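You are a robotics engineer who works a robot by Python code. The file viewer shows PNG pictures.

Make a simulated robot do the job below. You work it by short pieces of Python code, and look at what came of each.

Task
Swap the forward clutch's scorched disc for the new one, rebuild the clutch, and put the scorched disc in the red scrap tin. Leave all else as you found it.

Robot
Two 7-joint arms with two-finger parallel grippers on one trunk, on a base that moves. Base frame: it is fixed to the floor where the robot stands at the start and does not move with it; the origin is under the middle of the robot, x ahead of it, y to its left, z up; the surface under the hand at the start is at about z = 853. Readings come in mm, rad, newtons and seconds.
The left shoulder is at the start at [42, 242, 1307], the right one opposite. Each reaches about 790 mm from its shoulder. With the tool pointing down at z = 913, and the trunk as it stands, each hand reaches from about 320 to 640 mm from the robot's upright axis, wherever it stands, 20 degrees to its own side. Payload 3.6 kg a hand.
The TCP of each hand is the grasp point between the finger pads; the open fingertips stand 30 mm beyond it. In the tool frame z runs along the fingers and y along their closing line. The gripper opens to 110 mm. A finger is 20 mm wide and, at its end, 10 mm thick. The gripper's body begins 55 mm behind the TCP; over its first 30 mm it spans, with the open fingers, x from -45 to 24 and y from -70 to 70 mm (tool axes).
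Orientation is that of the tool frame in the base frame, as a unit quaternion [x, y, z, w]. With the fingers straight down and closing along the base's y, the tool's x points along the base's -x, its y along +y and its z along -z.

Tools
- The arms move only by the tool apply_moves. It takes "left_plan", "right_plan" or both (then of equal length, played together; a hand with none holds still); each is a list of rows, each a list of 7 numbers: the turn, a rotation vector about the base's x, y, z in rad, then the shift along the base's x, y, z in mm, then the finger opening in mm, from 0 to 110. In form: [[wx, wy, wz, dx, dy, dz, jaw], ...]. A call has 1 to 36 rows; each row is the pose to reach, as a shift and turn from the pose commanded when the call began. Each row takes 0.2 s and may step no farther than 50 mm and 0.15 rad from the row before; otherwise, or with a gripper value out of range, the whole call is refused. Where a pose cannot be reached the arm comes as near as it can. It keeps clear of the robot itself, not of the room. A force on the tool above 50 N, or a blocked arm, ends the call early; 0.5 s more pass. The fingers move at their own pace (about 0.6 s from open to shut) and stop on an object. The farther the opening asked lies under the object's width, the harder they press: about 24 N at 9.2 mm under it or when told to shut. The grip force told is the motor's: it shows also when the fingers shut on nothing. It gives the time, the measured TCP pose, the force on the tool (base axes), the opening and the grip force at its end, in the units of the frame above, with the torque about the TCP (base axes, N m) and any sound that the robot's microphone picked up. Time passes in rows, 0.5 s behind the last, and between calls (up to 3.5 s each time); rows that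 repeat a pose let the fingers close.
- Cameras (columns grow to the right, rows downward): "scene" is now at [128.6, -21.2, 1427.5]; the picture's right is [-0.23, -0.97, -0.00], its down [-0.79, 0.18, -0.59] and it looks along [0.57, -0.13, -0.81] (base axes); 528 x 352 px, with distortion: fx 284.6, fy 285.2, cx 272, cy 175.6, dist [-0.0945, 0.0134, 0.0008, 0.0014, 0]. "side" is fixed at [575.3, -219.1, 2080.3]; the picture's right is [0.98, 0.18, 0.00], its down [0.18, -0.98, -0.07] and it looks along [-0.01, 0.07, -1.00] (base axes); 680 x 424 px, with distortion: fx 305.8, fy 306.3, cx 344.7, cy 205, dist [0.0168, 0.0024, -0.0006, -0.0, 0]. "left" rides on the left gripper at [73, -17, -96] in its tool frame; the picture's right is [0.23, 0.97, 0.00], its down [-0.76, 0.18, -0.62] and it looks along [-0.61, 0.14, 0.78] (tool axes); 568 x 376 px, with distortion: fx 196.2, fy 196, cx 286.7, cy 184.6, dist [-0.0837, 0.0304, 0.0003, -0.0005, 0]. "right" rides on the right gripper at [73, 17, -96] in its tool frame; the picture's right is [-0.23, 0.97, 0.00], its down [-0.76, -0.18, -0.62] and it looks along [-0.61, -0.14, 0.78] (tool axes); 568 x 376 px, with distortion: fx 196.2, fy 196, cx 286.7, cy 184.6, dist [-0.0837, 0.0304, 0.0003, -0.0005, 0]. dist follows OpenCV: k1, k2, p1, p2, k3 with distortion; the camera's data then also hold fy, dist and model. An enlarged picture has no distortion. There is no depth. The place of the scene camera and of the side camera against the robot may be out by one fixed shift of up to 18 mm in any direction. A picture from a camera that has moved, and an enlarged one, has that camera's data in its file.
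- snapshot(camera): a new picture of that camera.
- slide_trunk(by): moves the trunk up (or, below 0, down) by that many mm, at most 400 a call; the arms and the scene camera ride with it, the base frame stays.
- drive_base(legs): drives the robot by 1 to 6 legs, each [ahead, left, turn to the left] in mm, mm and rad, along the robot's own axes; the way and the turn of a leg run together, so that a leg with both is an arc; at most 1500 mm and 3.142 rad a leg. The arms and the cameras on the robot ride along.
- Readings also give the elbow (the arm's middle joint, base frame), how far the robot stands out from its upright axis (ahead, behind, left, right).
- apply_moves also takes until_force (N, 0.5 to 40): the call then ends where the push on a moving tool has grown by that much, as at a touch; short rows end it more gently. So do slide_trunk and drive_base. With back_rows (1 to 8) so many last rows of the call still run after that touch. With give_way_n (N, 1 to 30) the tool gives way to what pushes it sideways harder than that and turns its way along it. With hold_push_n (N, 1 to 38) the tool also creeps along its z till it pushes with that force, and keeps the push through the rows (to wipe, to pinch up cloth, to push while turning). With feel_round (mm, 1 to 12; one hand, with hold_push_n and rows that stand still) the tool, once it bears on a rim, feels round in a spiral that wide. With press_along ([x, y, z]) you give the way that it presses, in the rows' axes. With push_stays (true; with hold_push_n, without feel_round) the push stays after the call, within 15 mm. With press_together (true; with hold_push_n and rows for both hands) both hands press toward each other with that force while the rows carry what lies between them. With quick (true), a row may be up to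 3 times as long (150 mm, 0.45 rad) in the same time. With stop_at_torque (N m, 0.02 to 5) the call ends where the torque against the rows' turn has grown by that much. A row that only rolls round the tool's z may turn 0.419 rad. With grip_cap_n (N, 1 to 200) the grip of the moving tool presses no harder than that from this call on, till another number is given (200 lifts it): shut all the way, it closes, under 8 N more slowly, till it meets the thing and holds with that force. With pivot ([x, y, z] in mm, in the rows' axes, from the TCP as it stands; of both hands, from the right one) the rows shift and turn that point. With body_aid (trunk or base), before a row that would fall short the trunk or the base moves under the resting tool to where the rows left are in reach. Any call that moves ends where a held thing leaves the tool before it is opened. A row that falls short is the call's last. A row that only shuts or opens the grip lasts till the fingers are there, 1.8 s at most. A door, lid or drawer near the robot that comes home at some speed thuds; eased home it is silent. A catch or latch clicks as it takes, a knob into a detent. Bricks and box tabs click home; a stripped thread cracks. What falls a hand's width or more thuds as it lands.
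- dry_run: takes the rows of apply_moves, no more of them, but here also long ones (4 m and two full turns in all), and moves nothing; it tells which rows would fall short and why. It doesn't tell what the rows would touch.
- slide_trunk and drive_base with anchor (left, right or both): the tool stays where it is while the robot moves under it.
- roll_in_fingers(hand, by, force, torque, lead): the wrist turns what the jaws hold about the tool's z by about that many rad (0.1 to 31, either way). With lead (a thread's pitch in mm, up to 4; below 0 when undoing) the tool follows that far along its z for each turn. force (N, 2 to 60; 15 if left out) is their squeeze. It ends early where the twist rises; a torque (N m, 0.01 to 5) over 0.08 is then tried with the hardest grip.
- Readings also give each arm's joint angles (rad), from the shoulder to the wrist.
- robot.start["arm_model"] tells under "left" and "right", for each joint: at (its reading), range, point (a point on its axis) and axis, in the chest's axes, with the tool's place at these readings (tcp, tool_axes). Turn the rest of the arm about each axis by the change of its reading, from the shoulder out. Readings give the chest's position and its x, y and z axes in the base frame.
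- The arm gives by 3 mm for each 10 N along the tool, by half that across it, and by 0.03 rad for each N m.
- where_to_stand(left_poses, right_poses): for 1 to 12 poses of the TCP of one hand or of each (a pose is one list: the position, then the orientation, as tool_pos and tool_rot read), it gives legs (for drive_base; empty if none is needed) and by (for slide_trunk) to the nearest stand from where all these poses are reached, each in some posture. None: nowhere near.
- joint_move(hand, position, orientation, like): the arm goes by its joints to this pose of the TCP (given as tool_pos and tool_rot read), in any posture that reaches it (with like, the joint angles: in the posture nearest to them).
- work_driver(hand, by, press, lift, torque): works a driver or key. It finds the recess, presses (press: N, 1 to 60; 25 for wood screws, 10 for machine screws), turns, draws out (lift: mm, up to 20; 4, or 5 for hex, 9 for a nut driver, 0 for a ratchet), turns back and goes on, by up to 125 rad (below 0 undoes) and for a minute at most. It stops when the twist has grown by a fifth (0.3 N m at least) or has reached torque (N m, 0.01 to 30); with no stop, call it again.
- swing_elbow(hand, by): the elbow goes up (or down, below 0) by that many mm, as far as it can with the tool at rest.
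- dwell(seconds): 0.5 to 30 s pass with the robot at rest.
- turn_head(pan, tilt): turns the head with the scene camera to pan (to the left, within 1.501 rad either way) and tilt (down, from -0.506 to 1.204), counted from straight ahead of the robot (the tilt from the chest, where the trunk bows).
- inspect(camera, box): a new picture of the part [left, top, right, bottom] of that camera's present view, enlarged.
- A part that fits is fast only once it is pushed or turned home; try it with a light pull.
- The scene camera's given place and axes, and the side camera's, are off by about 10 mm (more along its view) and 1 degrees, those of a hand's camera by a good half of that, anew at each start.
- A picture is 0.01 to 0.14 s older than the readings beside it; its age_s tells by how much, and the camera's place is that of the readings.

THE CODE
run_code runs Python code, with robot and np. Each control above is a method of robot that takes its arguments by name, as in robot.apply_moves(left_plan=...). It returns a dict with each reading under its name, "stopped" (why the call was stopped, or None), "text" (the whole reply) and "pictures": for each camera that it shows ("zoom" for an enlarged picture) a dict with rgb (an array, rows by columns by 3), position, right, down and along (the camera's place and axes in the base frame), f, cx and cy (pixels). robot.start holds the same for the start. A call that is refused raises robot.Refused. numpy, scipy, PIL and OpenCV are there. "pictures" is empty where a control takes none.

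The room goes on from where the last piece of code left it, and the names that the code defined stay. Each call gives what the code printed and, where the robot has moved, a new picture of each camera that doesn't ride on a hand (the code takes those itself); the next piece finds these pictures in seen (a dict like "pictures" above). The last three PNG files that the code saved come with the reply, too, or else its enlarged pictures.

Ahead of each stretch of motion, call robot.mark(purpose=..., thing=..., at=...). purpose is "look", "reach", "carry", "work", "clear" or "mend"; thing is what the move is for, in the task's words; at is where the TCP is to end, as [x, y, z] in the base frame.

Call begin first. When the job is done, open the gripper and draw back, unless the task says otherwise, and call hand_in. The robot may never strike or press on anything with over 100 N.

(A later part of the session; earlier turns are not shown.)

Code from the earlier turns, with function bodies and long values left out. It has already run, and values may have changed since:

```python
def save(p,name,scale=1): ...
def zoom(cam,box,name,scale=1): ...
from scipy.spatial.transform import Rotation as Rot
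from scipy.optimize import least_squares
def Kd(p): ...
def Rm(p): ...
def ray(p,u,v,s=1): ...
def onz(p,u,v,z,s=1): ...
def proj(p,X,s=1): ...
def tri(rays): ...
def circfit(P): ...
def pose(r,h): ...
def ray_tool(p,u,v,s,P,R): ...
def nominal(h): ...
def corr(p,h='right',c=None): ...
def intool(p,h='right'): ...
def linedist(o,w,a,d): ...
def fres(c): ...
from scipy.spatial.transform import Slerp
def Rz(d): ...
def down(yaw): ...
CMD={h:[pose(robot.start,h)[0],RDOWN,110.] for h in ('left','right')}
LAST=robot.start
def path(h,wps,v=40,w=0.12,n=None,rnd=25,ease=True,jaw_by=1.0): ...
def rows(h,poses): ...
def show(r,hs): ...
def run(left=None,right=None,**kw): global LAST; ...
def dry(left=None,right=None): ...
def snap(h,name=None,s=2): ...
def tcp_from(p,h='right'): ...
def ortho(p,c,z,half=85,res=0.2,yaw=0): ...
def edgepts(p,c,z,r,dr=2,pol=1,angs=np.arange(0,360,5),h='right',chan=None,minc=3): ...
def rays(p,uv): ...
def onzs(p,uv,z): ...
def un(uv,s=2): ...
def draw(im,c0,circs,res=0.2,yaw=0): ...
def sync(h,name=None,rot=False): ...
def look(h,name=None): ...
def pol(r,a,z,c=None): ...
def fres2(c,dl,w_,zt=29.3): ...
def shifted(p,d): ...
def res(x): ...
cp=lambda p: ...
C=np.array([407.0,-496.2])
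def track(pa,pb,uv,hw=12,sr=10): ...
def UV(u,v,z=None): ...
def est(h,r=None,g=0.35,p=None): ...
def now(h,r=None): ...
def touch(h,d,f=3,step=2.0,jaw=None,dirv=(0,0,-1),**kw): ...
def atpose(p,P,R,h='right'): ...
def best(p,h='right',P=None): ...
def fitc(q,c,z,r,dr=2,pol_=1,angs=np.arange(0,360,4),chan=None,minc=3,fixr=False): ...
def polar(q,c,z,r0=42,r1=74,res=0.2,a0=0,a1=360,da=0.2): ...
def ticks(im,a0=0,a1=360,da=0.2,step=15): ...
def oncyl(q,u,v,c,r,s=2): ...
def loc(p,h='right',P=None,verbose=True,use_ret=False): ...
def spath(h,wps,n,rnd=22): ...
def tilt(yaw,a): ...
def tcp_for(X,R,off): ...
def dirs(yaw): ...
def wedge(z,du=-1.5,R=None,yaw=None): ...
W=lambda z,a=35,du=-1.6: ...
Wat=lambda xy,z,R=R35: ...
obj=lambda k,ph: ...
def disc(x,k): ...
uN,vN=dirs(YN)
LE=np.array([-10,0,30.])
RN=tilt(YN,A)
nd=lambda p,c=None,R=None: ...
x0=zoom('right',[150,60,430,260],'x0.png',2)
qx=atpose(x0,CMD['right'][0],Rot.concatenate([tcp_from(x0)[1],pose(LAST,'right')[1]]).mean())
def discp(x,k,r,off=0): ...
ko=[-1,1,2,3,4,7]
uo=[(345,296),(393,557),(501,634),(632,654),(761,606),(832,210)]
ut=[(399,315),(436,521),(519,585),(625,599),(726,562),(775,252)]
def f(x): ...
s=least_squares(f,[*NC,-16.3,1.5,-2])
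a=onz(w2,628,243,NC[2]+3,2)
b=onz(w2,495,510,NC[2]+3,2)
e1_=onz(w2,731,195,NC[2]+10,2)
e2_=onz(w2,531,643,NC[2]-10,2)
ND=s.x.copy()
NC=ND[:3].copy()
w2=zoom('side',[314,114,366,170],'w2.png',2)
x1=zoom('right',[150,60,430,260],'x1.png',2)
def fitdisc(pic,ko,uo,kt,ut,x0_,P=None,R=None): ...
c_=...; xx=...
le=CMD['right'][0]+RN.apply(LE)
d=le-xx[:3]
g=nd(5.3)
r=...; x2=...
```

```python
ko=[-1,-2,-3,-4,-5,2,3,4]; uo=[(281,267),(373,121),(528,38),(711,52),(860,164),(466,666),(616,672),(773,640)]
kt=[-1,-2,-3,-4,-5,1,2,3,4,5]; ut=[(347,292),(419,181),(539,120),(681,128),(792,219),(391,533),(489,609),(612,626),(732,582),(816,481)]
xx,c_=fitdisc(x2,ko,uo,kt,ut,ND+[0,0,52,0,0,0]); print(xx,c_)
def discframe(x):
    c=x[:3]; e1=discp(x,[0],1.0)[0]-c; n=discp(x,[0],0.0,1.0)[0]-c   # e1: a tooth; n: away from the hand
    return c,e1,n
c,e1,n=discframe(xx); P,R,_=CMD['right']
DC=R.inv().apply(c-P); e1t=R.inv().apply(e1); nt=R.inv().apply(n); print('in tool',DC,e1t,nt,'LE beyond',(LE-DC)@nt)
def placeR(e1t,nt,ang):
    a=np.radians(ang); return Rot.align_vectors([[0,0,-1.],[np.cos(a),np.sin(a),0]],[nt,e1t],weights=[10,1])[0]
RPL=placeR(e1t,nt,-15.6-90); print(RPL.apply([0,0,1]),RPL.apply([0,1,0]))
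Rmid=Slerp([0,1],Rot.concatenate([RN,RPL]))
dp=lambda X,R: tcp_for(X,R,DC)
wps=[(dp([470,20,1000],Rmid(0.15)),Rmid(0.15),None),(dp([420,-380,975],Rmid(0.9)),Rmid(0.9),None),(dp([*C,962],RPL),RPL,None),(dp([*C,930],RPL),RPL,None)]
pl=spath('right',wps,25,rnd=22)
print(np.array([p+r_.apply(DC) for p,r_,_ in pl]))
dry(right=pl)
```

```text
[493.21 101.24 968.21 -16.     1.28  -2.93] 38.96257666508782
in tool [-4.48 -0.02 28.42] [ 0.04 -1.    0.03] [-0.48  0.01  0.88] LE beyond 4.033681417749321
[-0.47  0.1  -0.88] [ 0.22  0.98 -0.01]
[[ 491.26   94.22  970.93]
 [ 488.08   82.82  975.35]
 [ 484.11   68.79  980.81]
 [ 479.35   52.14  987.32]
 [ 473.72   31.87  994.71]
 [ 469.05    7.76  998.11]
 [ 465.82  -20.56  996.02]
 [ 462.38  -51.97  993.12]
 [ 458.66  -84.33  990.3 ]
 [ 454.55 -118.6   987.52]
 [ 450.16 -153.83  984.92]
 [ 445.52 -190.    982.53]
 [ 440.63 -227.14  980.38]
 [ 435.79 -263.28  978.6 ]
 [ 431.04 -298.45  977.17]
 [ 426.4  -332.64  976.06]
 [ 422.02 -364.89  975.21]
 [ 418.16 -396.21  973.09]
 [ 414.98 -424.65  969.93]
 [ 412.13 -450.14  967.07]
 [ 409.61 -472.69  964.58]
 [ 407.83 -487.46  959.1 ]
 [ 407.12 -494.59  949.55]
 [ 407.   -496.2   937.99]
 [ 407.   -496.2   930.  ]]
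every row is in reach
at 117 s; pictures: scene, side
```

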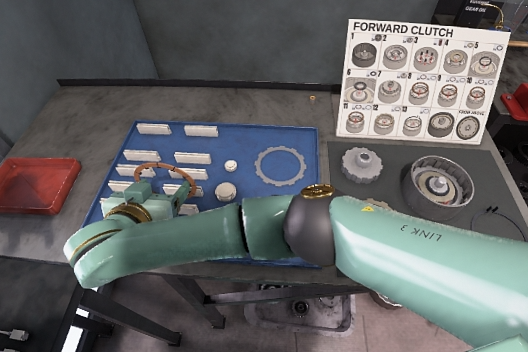

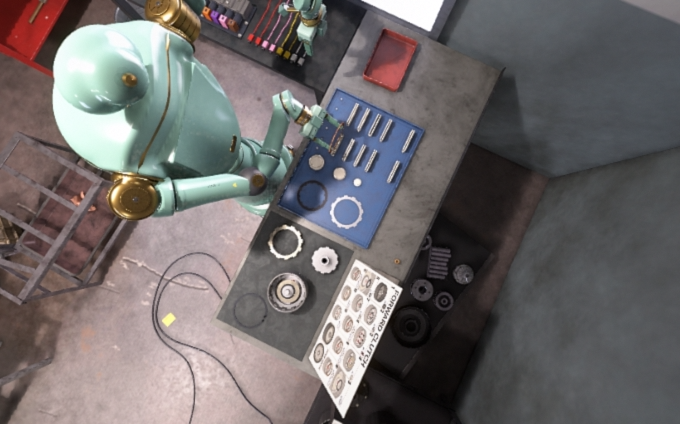

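```python
robot.mark(purpose='carry',thing="new disc",at=list(dp([*C,896],RPL)))
r=run(right=pl)
y0=zoom('right',[150,60,430,260],'y0.png',2)
Pq,qq=loc(y0); print('readings',now('right'),'disc centre',Pq+RPL.apply(DC))
n1=zoom('scene',[398,135,488,220],'n1.png',2)
n2=zoom('side',[266,268,310,314],'n2.png',2)
```

```text
right t 122.5 pos [ 416.4 -498.5  958.2] cmd [ 416.53 -498.17  957.08] rot err [ 0.11  0.14 -0.19] F [-0.7, -0.2, -0.4] M [-0.01, 0.0, 0.05] gap 77.9 0.0
stopped: None ["right joints allow a turn about the tool's z of: [2.094, -4.189]"]
loc [ 416.08 -499.45  957.49] n 112 med 0.14
readings [ 416.6  -498.65  957.56] disc centre [ 406.55 -497.48  930.41]
at 123 s; pictures: scene, side, y0.png, n1.png, n2.png
```

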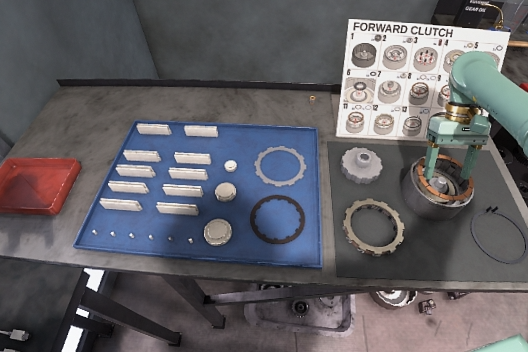

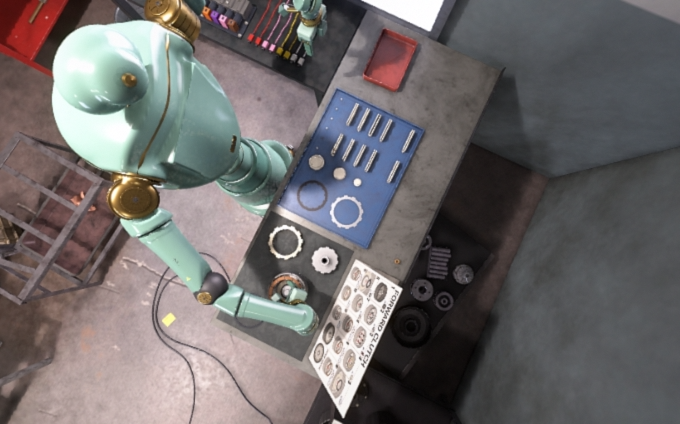

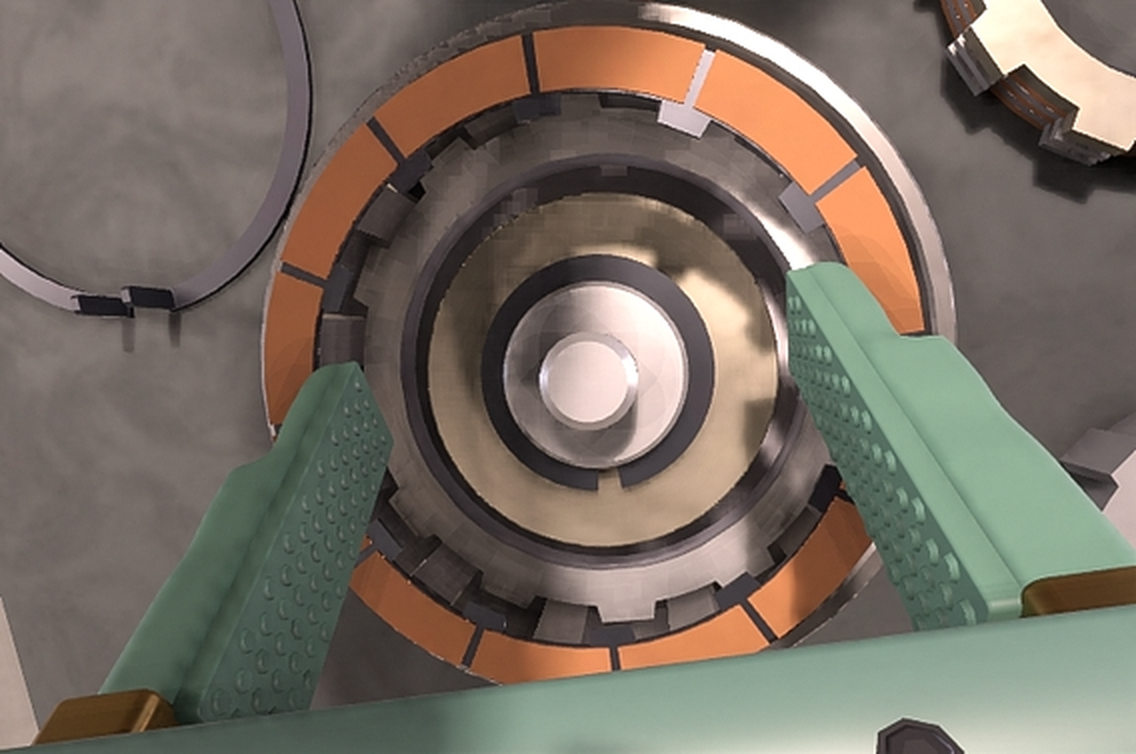

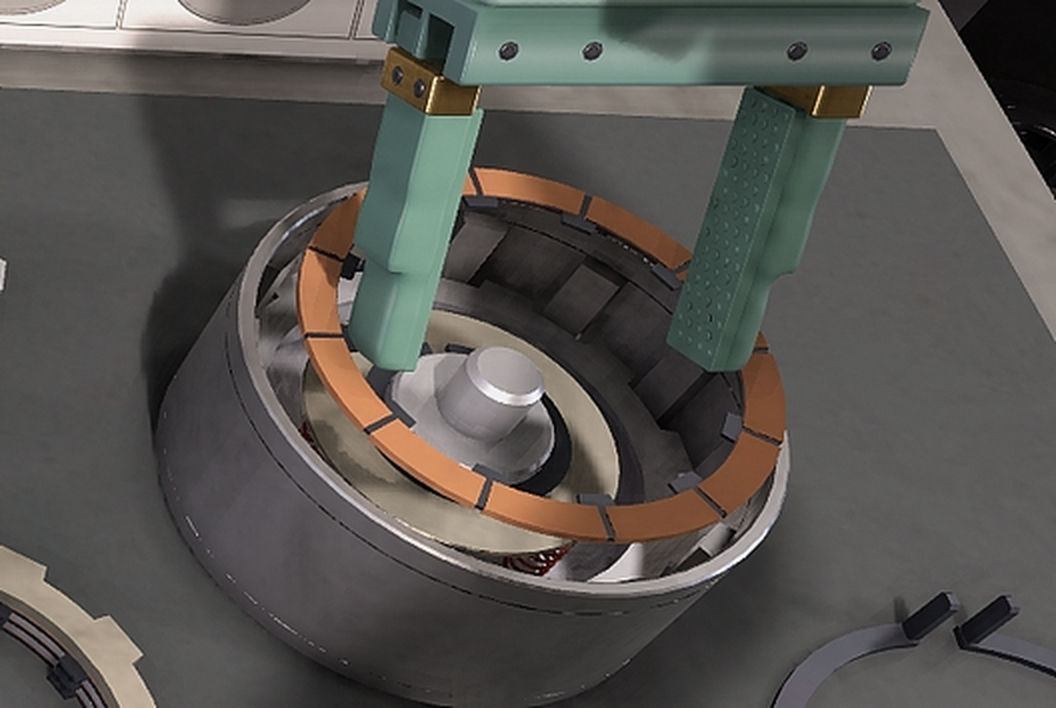

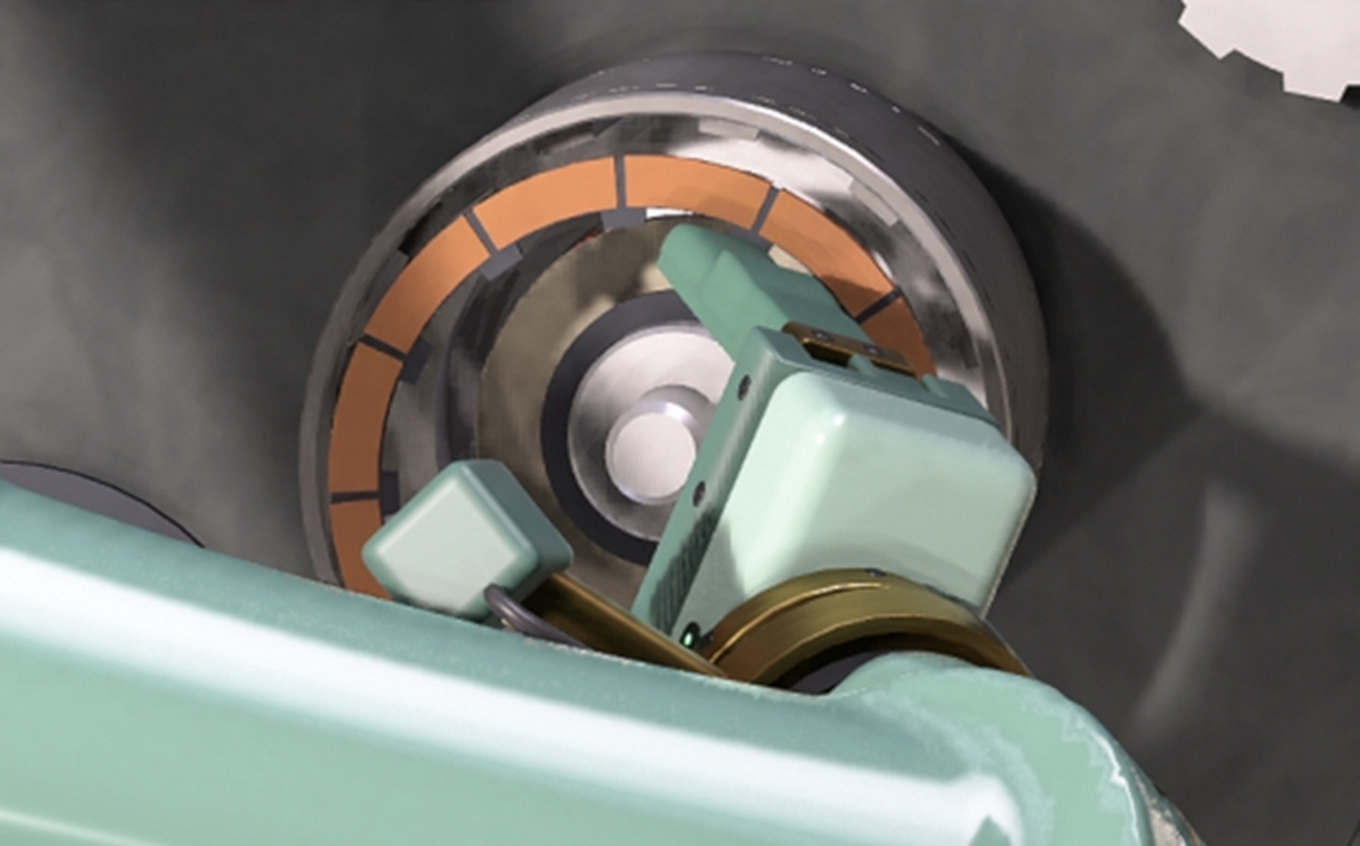

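```python
CMD['right'][0]=0.7*Pq+0.3*now('right')
robot.mark(purpose='carry',thing="new disc",at=list(dp([*C,894.6],RPL)))
r=run(right=[(dp([*C,z],RPL),RPL,83) for z in (925,918,912,907,902,898,895,893,891)],until_force=2.5)
y1=zoom('right',[150,60,430,260],'y1.png',2)
Pq,qq=loc(y1); print('readings',now('right'),'disc centre',Pq+RPL.apply(DC),'LE',Pq+RPL.apply(LE))
n1=zoom('scene',[398,135,488,220],'n1.png',2)
```

```text
right t 125.0 pos [ 416.6 -498.4  923.4] cmd [ 416.6 -498.4  923.4] rot err [0. 0. 0.] F [0.6, -1.3, 1.9] M [0.02, -0.03, -0.06] gap 77.9 0.0
stopped: stopped in row 9 (right hand): the force on the tool changed by as much as was asked; the commanded pose now lies on the row's line, as far along as the tool got ["right joints allow a turn about the tool's z of: [2.094, -3.84]", "stopped in row 9 (right hand): the force on the tool changed by as much as was asked; the commanded pose now lies on the row's line, as far along as the tool got"]
loc [ 416.81 -498.14  921.77] n 75 med 0.09
readings [ 416.74 -497.85  922.82] disc centre [ 407.28 -496.17  894.69] LE [ 411.26 -497.06  890.66]
at 125 s; pictures: scene, side, y1.png, n1.png
```

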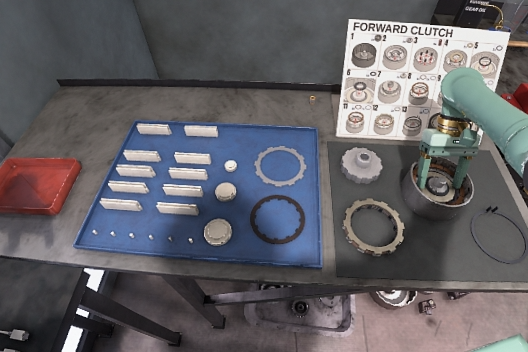

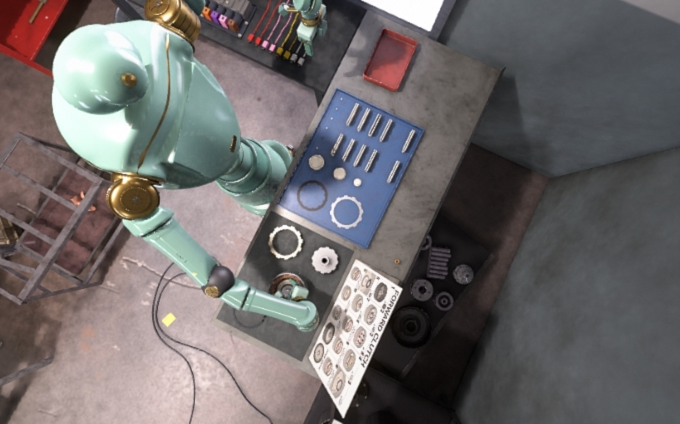

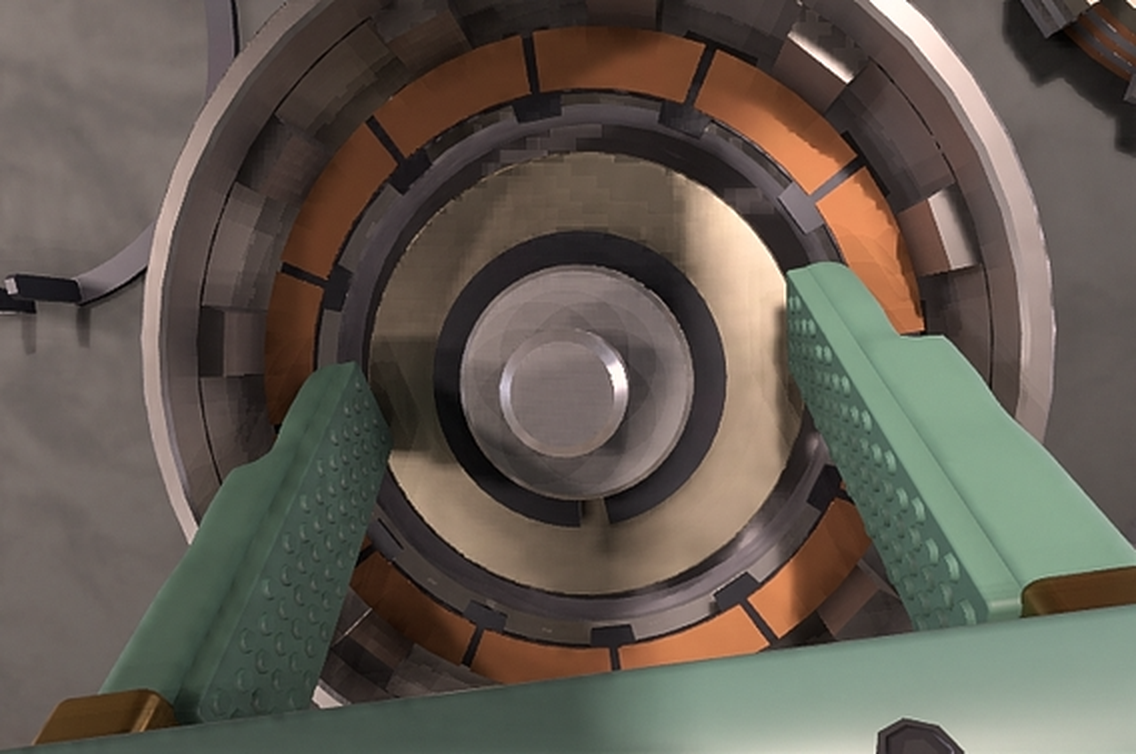

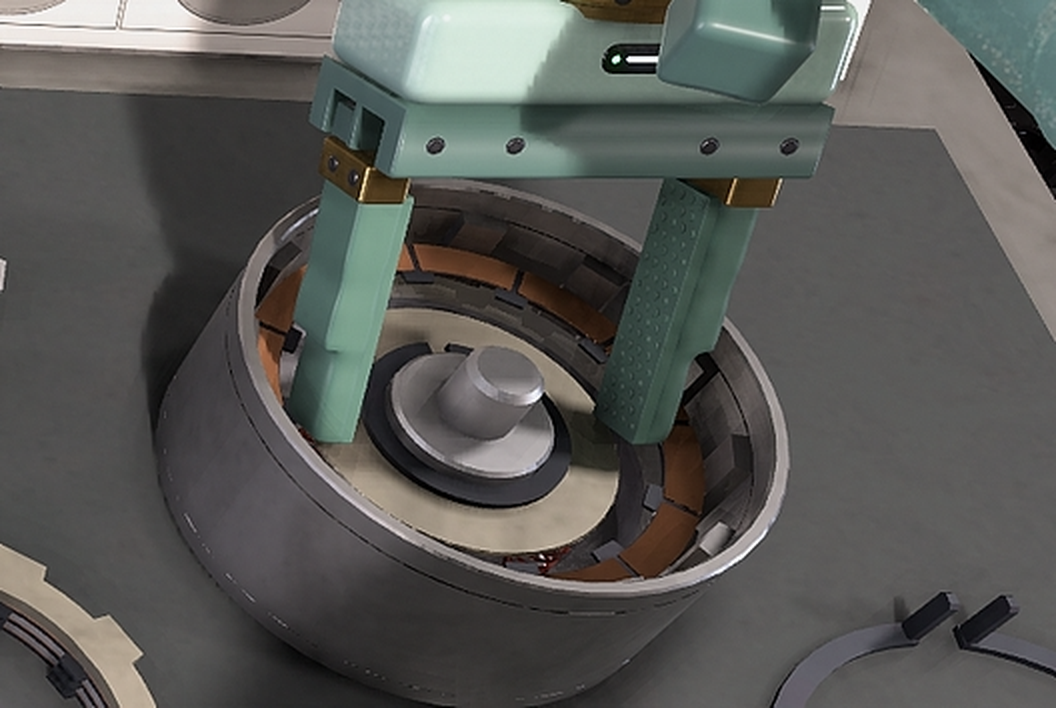

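```python
CMD['right']=[Pq.copy(),RPL,83]; p0=Pq.copy()
robot.mark(purpose='clear',thing="new disc",at=list(p0+[0,0,40]))
r=run(right=[(p0+[0,0,0.8],RPL,70),(p0+[0,0,3],RPL,68),(p0+[0,0,18],RPL,68),(p0+[0,0,40],RPL,68)])
y2=zoom('right',[170,70,410,255],'y2.png',2)
Pq,qq=loc(y2)
save(draw(ortho(qq,C,887.3,half=76,res=0.15),C,[(C,48.7,(0,255,0)),(C,62.1,(0,255,0))],res=0.15),'o1.png')
save(ticks(polar(qq,C,887.3,r0=42,r1=70,a0=60,a1=420,da=0.2),60,420,0.2),'o2.png')
```

```text
right t 126.7 pos [ 418.1 -496.1  962.4] cmd [ 416.81 -498.14  961.77] rot err [ 0.03 -0.1   0.06] F [-0.4, 0.9, 0.8] M [0.02, 0.02, 0.02] gap 68.1 0.0
stopped: None ["right joints allow a turn about the tool's z of: [2.094, -4.189]"]
loc [ 418.   -497.44  962.24] n 112 med 0.14
at 127 s; pictures: scene, side, y2.png, o1.png, o2.png
```

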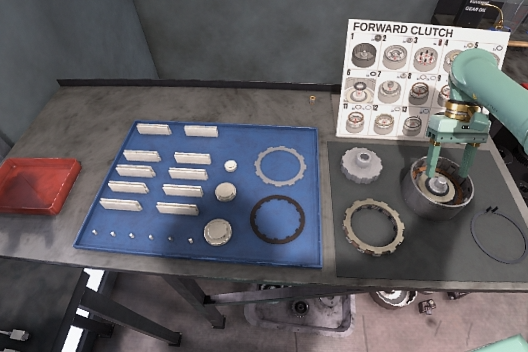

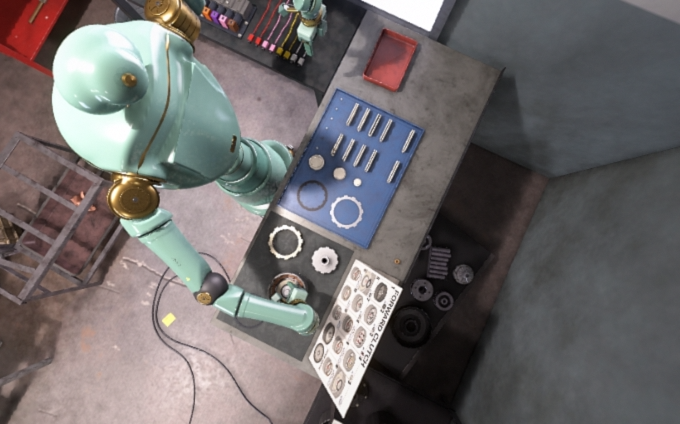

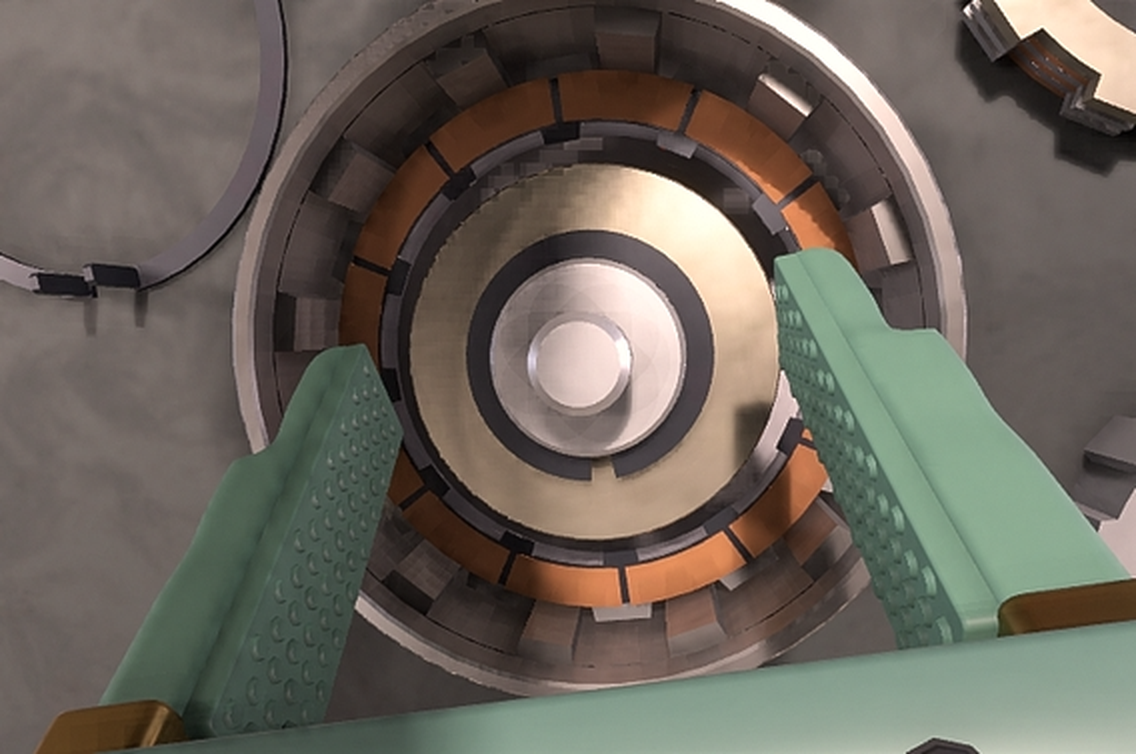

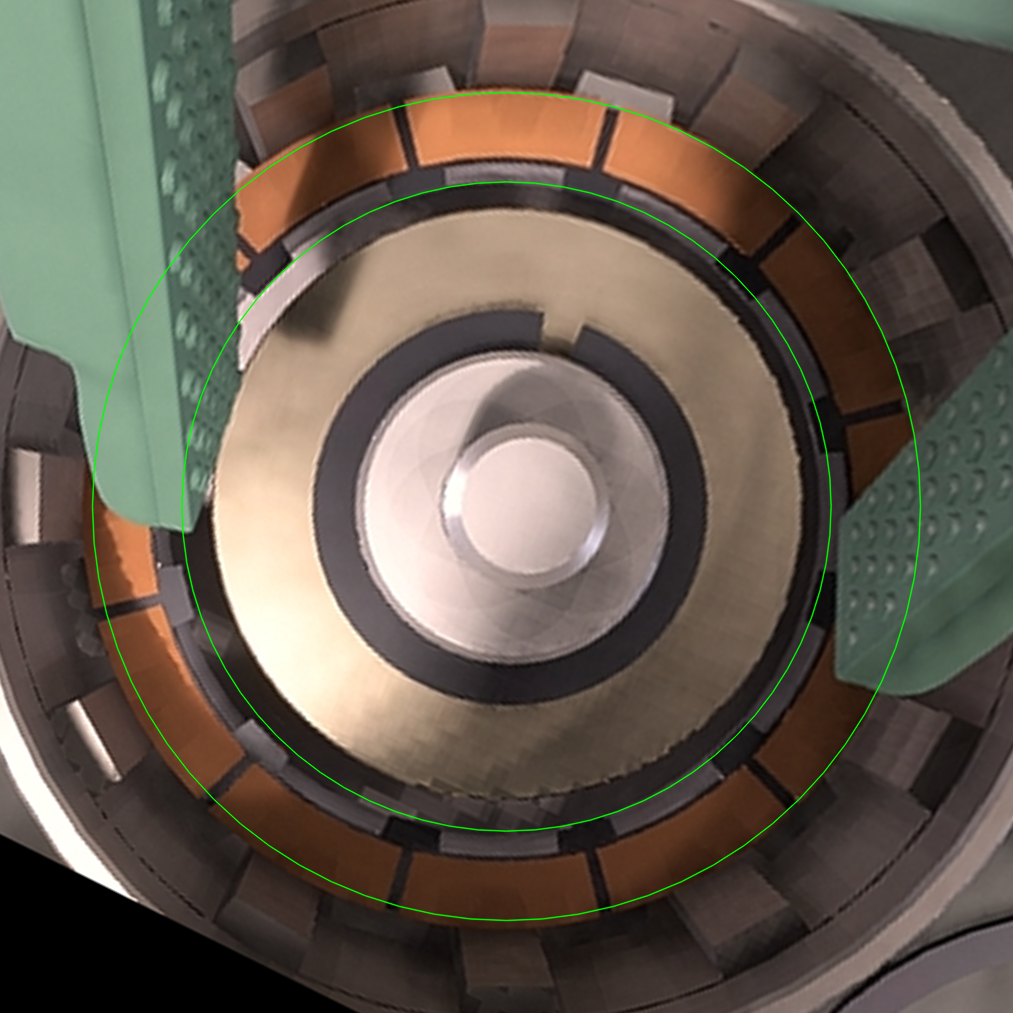

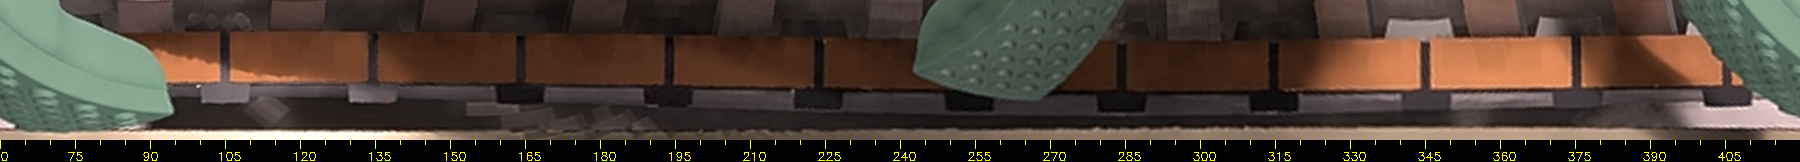

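```python
CMD['right'][0]=0.5*Pq+0.5*CMD['right'][0]
S2C=np.array([575.0,-157.3]); R2=down(-2)
robot.mark(purpose='reach',thing="steel plate",at=[*S2C,893])
p0=CMD['right'][0]
Rm2=Slerp([0,1],Rot.concatenate([RPL,R2]))
pl=spath('right',[(p0+[8,25,22],Rm2(0.15),70),([S2C[0]-15,S2C[1]-30,955],R2,76),([*S2C,925],R2,76),([*S2C,894],R2,76)],14,rnd=18)
dry(right=pl)
r=run(right=pl)
est('right',g=0.5)
z0=zoom('right',[140,15,440,240],'z0.png',2)
qz=atpose(z0,CMD['right'][0],Rot.concatenate([tcp_from(z0)[1],pose(LAST,'right')[1]]).mean())
fi=fitc(qz,S2C,856.1,52.3,4,1,chan=(1,0,-1)); print(fi)
save(draw(ortho(qz,fi[0][:2],856.1,half=76,res=0.15),fi[0][:2],[(fi[0][:2],fi[0][2],(0,255,0)),(fi[0][:2],63,(0,255,0))],res=0.15),'o1.png')
save(ticks(polar(qz,fi[0][:2],856.1,r0=48,r1=72,a0=60,a1=420,da=0.2),60,420,0.2),'o2.png')
```

```text
every row is in reach
right t 129.9 pos [ 573.7 -157.4  894.4] cmd [ 575.  -157.3  894. ] rot err [-0.23  0.    0.05] F [0.0, 0.0, 0.1] M [-0.01, -0.02, 0.01] gap 75.9 0.0
stopped: None ["right joints allow a turn about the tool's z of: [2.094, -4.014]"]
est right [ 573.95 -157.18  894.01] err [-1.05  0.12  0.01] -> cmd [ 574.47 -157.24  894.  ]
(array([ 574.99, -157.36,   51.47]), 80, 0.19)
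at 130 s; pictures: scene, side, z0.png, o1.png, o2.png
```

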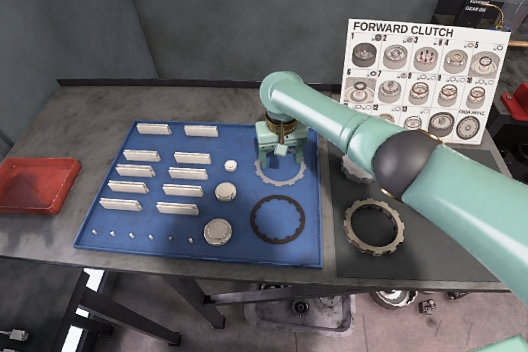

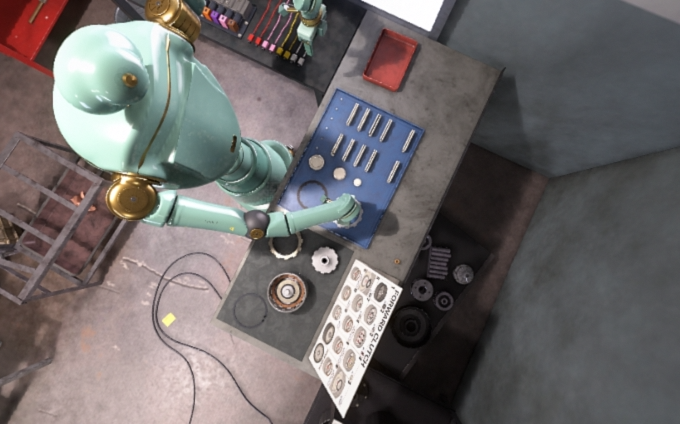

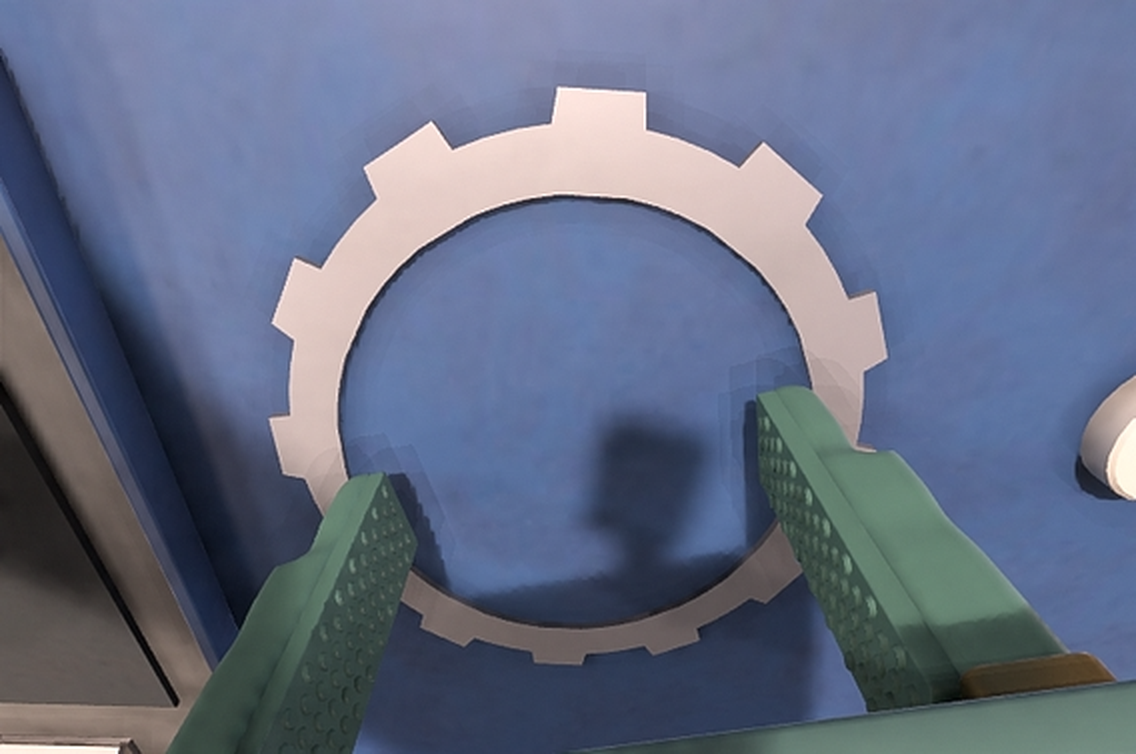

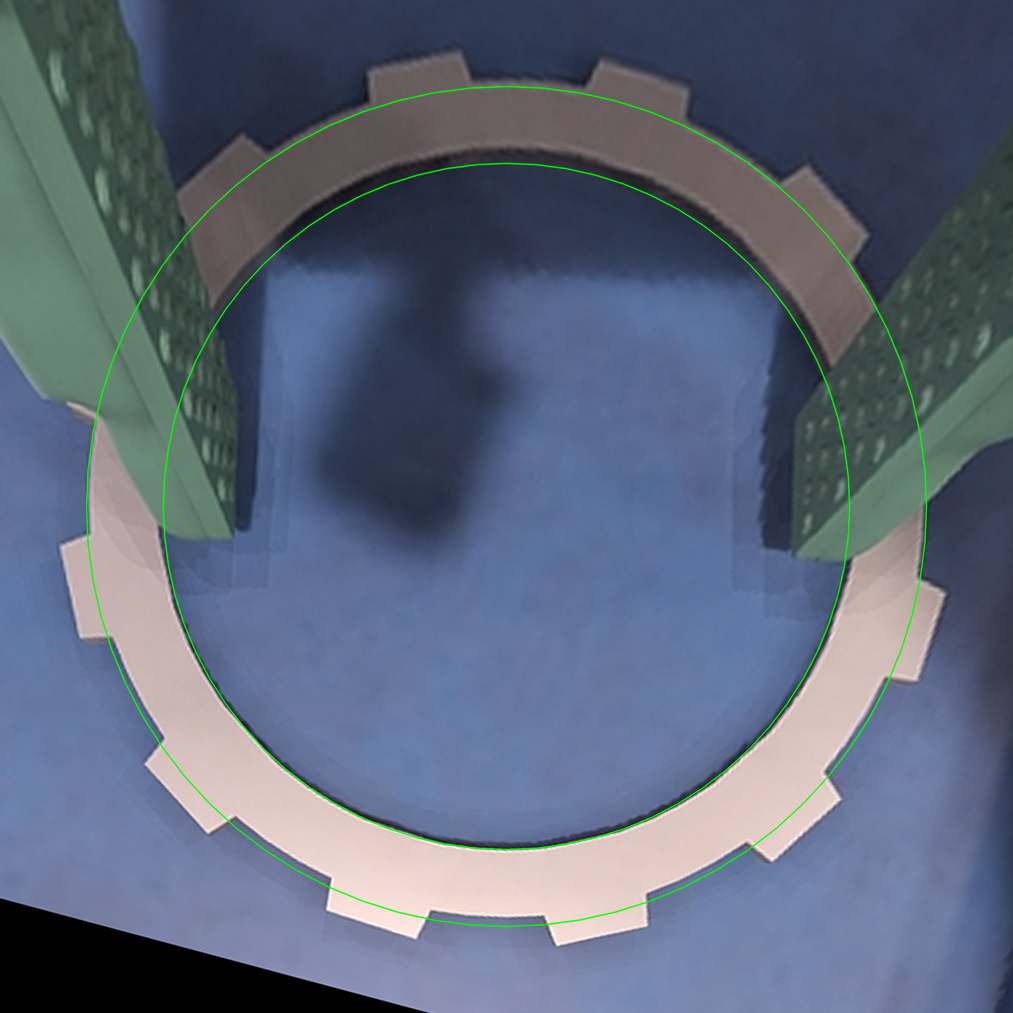

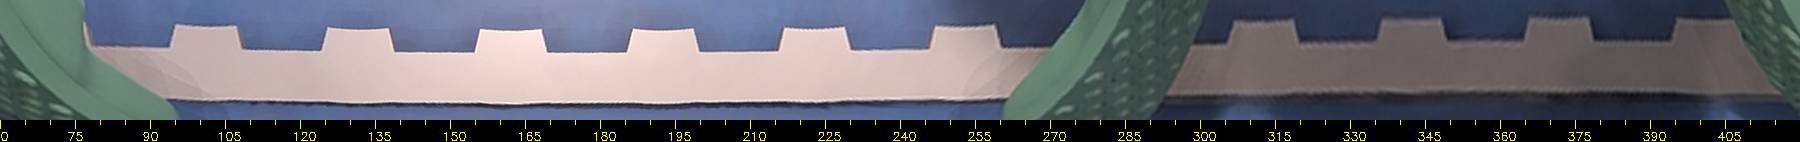

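```python
S2C=np.array([576.2,-157.7]); R2=down(-2.9)
robot.mark(purpose='reach',thing="steel plate",at=[*S2C,883.3])
r=run(right=[(np.array([*S2C,z]),R2,78) for z in (890,886.5,884,882,880,878)],until_force=2.5)
p0=now('right'); CMD['right']=[p0.copy(),R2,78]; print(p0)
r=run(right=[(p0+[0,0,-0.6],R2,89)])
print(now('right'))
if r['right_finger_gap']<87.5:
    robot.mark(purpose='carry',thing="steel plate",at=list(p0+[0,0,18]))
    r=run(right=[(p0+[0,0,z],R2,89) for z in (2,7,14,18)])
z1=zoom('right',[140,15,440,240],'z1.png',2)
n1=zoom('scene',[235,125,325,205],'n1.png',2)
```

```text
right t 131.5 pos [ 574.6 -158.   885.9] cmd [ 574.6 -158.   885.9] rot err [0. 0. 0.] F [1.0, 0.9, -0.6] M [0.0, 0.0, -0.03] gap 78.2 0.1
stopped: stopped in row 5 (right hand): the force on the tool changed by as much as was asked; the commanded pose now lies on the row's line, as far along as the tool got ["right joints allow a turn about the tool's z of: [2.094, -3.84]", "stopped in row 5 (right hand): the force on the tool changed by as much as was asked; the commanded pose now lies on the row's line, as far along as the tool got"]
[ 574.6  -157.99  884.97]
right t 136.7 pos [ 574.6 -157.7  885.8] cmd [ 574.6  -157.99  884.37] rot err [-0.11  0.12  0.38] F [-0.6, -1.0, 2.2] M [0.04, 0.01, 0.02] gap 84.6 0.0
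stopped: None ["right joints allow a turn about the tool's z of: [2.094, -3.84]"]
[ 574.59 -157.74  884.95]
right t 137.8 pos [ 573.2 -157.8  901.3] cmd [ 574.6  -157.99  902.97] rot err [-0.23  0.12  0.38] F [0.0, -0.2, -0.6] M [-0.01, -0.01, 0.0] gap 84.6 0.0
stopped: None ["right joints allow a turn about the tool's z of: [1.92, -4.014]"]
at 138 s; pictures: scene, side, z1.png, n1.png
```

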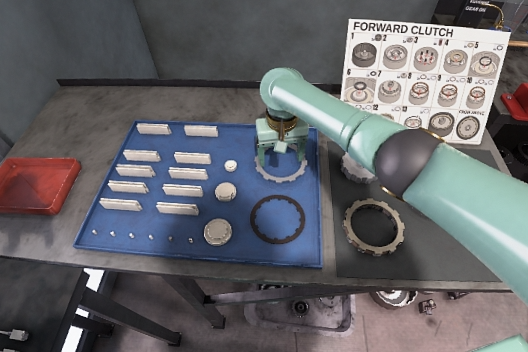

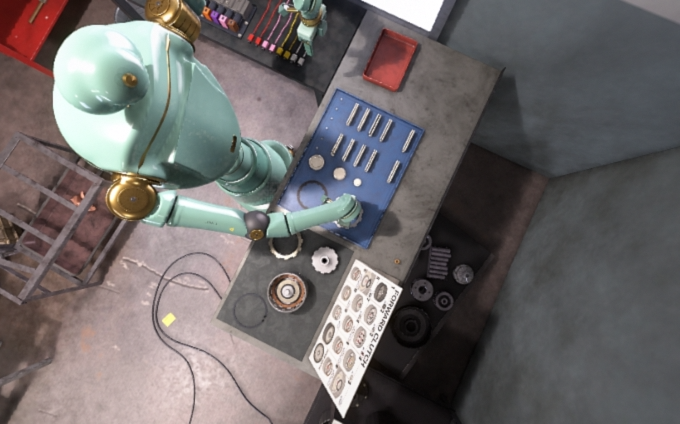

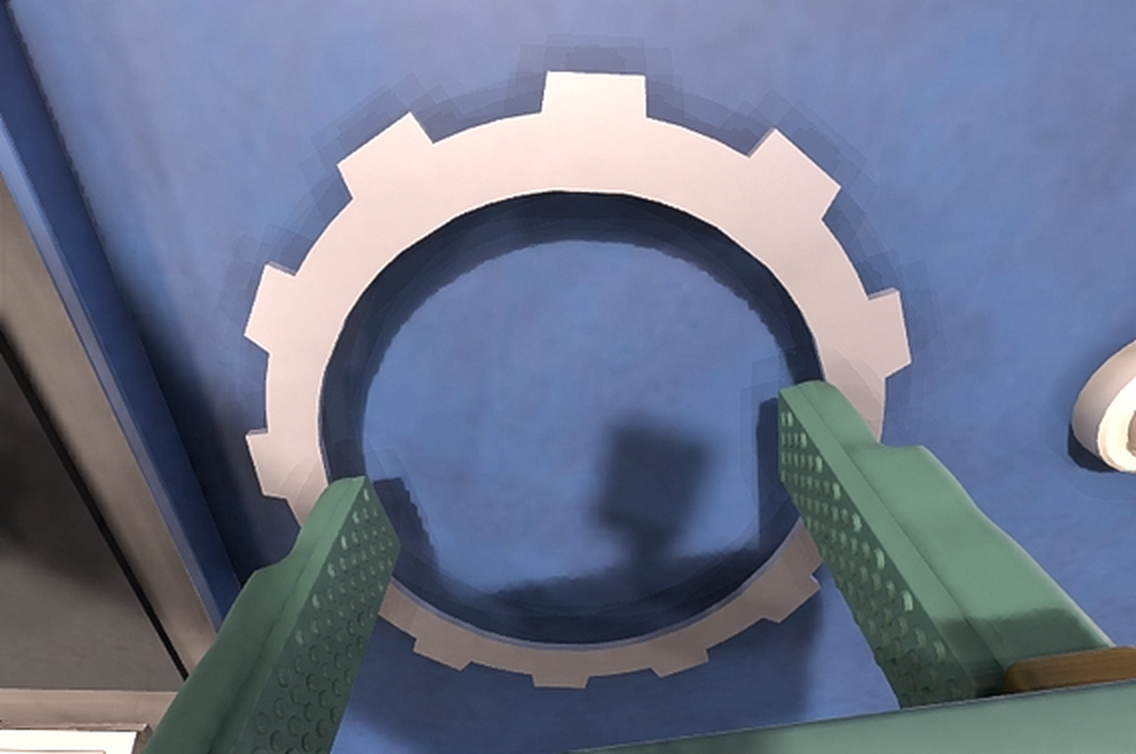

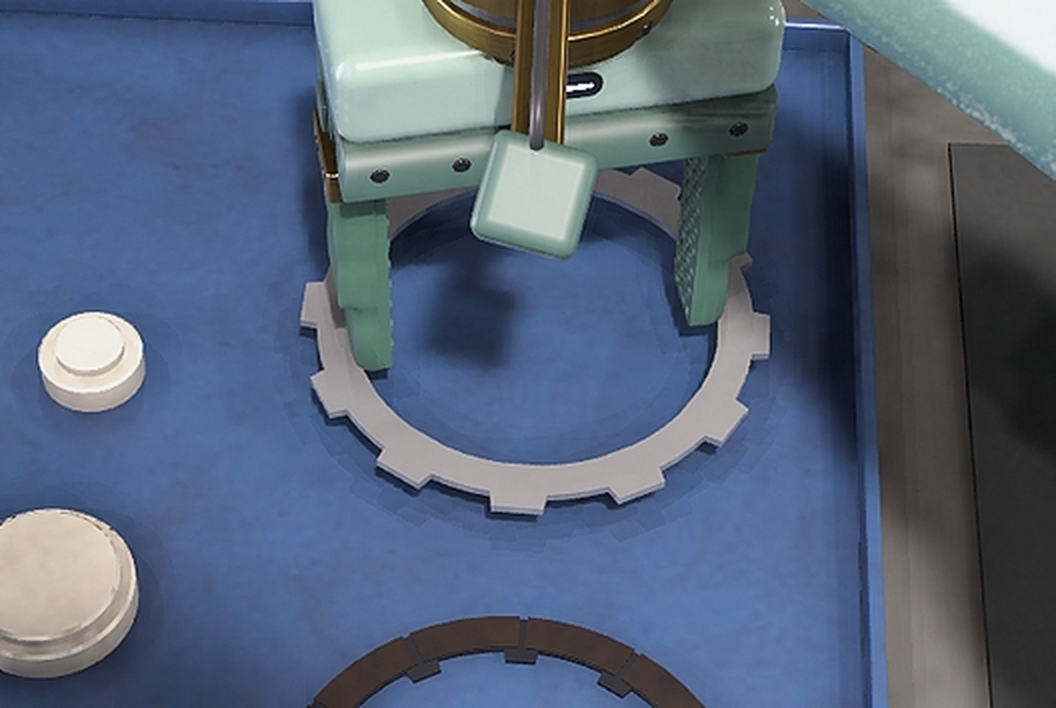

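```python
def toothfit(q,pts,z,r=67.7,half=5.7):
    X=onzs(q,un(pts),z); c,rr,e=circfit(X)
    a=np.degrees(np.arctan2(X[:,1]-c[1],X[:,0]-c[0]))
    ph=np.degrees(np.angle(np.exp(1j*np.radians(a*12)).sum()))/12
    return c,rr,e,ph,np.round((a-ph+15)%30-15,1)
s2pts=[(548,71),(645,75),(776,128),(841,186),(899,293),(911,361),(412,112),(337,164),(265,265),(244,333),(246,436),(261,494),(535,686),(586,688),(659,676),(707,660),(413,651),(460,669)]
q0=atpose(z1,[0,0,0],down(0))
for z in (-27.2,-28): print(toothfit(q0,s2pts,z))
c,rr,e,ph,_=toothfit(q0,s2pts,-27.4)
OFF=np.array([*c,0]); YS=((14.3-ph+15)%30)-15; print('yaw',YS,'offset',OFF)
RS=down(YS); tS=lambda z: np.array([*C,z])-Rz(YS).apply(OFF)
est('right',g=0.5)
robot.mark(purpose='carry',thing="steel plate",at=list(tS(921)))
p0=CMD['right'][0]
pl=spath('right',[([p0[0]-5,p0[1]-10,972],None,None),(tS(975),RS,None),(tS(944),None,None)],15,rnd=18)
r=run(right=pl)
z2=zoom('right',[140,15,440,240],'z2.png',2)
Pq,qq=loc(z2); print('readings',now('right'))
save(draw(ortho(qq,C,907,half=76,res=0.15),C,[(C,64,(0,255,0))],res=0.15),'o1.png')
```

```text
(array([-0.54,  0.11]), np.float64(67.18710281677231), np.float64(0.4507122826803851), np.float64(14.795535763142519), array([ 6.2, -5.7,  6.2, -5.8,  5.6, -5.9, -5.9,  6.2, -5.7,  5.7, -6. ,  5.8, -5.9,  6.3, -6.2,  5.6, -6. ,  5.8]))
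(array([-0.08,  0.02]), np.float64(67.6572805980302), np.float64(0.4538663835743506), np.float64(14.795535763142519), array([ 6.2, -5.7,  6.2, -5.8,  5.6, -5.9, -5.9,  6.2, -5.7,  5.7, -6. ,  5.8, -5.9,  6.3, -6.2,  5.6, -6. ,  5.8]))
yaw -0.49553576314250947 offset [-0.43  0.09  0.  ]
est right [ 573.6  -157.73  900.52] err [-0.99  0.26 -2.45] -> cmd [ 574.1  -157.86  901.74]
right t 141.3 pos [ 408.8 -497.   947.9] cmd [ 407.42 -496.29  944.  ] rot err [-0.58 -0.69  0.04] F [-2.1, 0.3, 9.7] M [-0.39, -0.09, 0.0] gap 84.1 0.0
stopped: None ["right joints allow a turn about the tool's z of: [2.269, -3.665]"]
loc [ 410.03 -497.13  947.49] n 123 med 0.14
readings [ 409.11 -497.09  947.67]
at 141 s; pictures: scene, side, z2.png, o1.png
```

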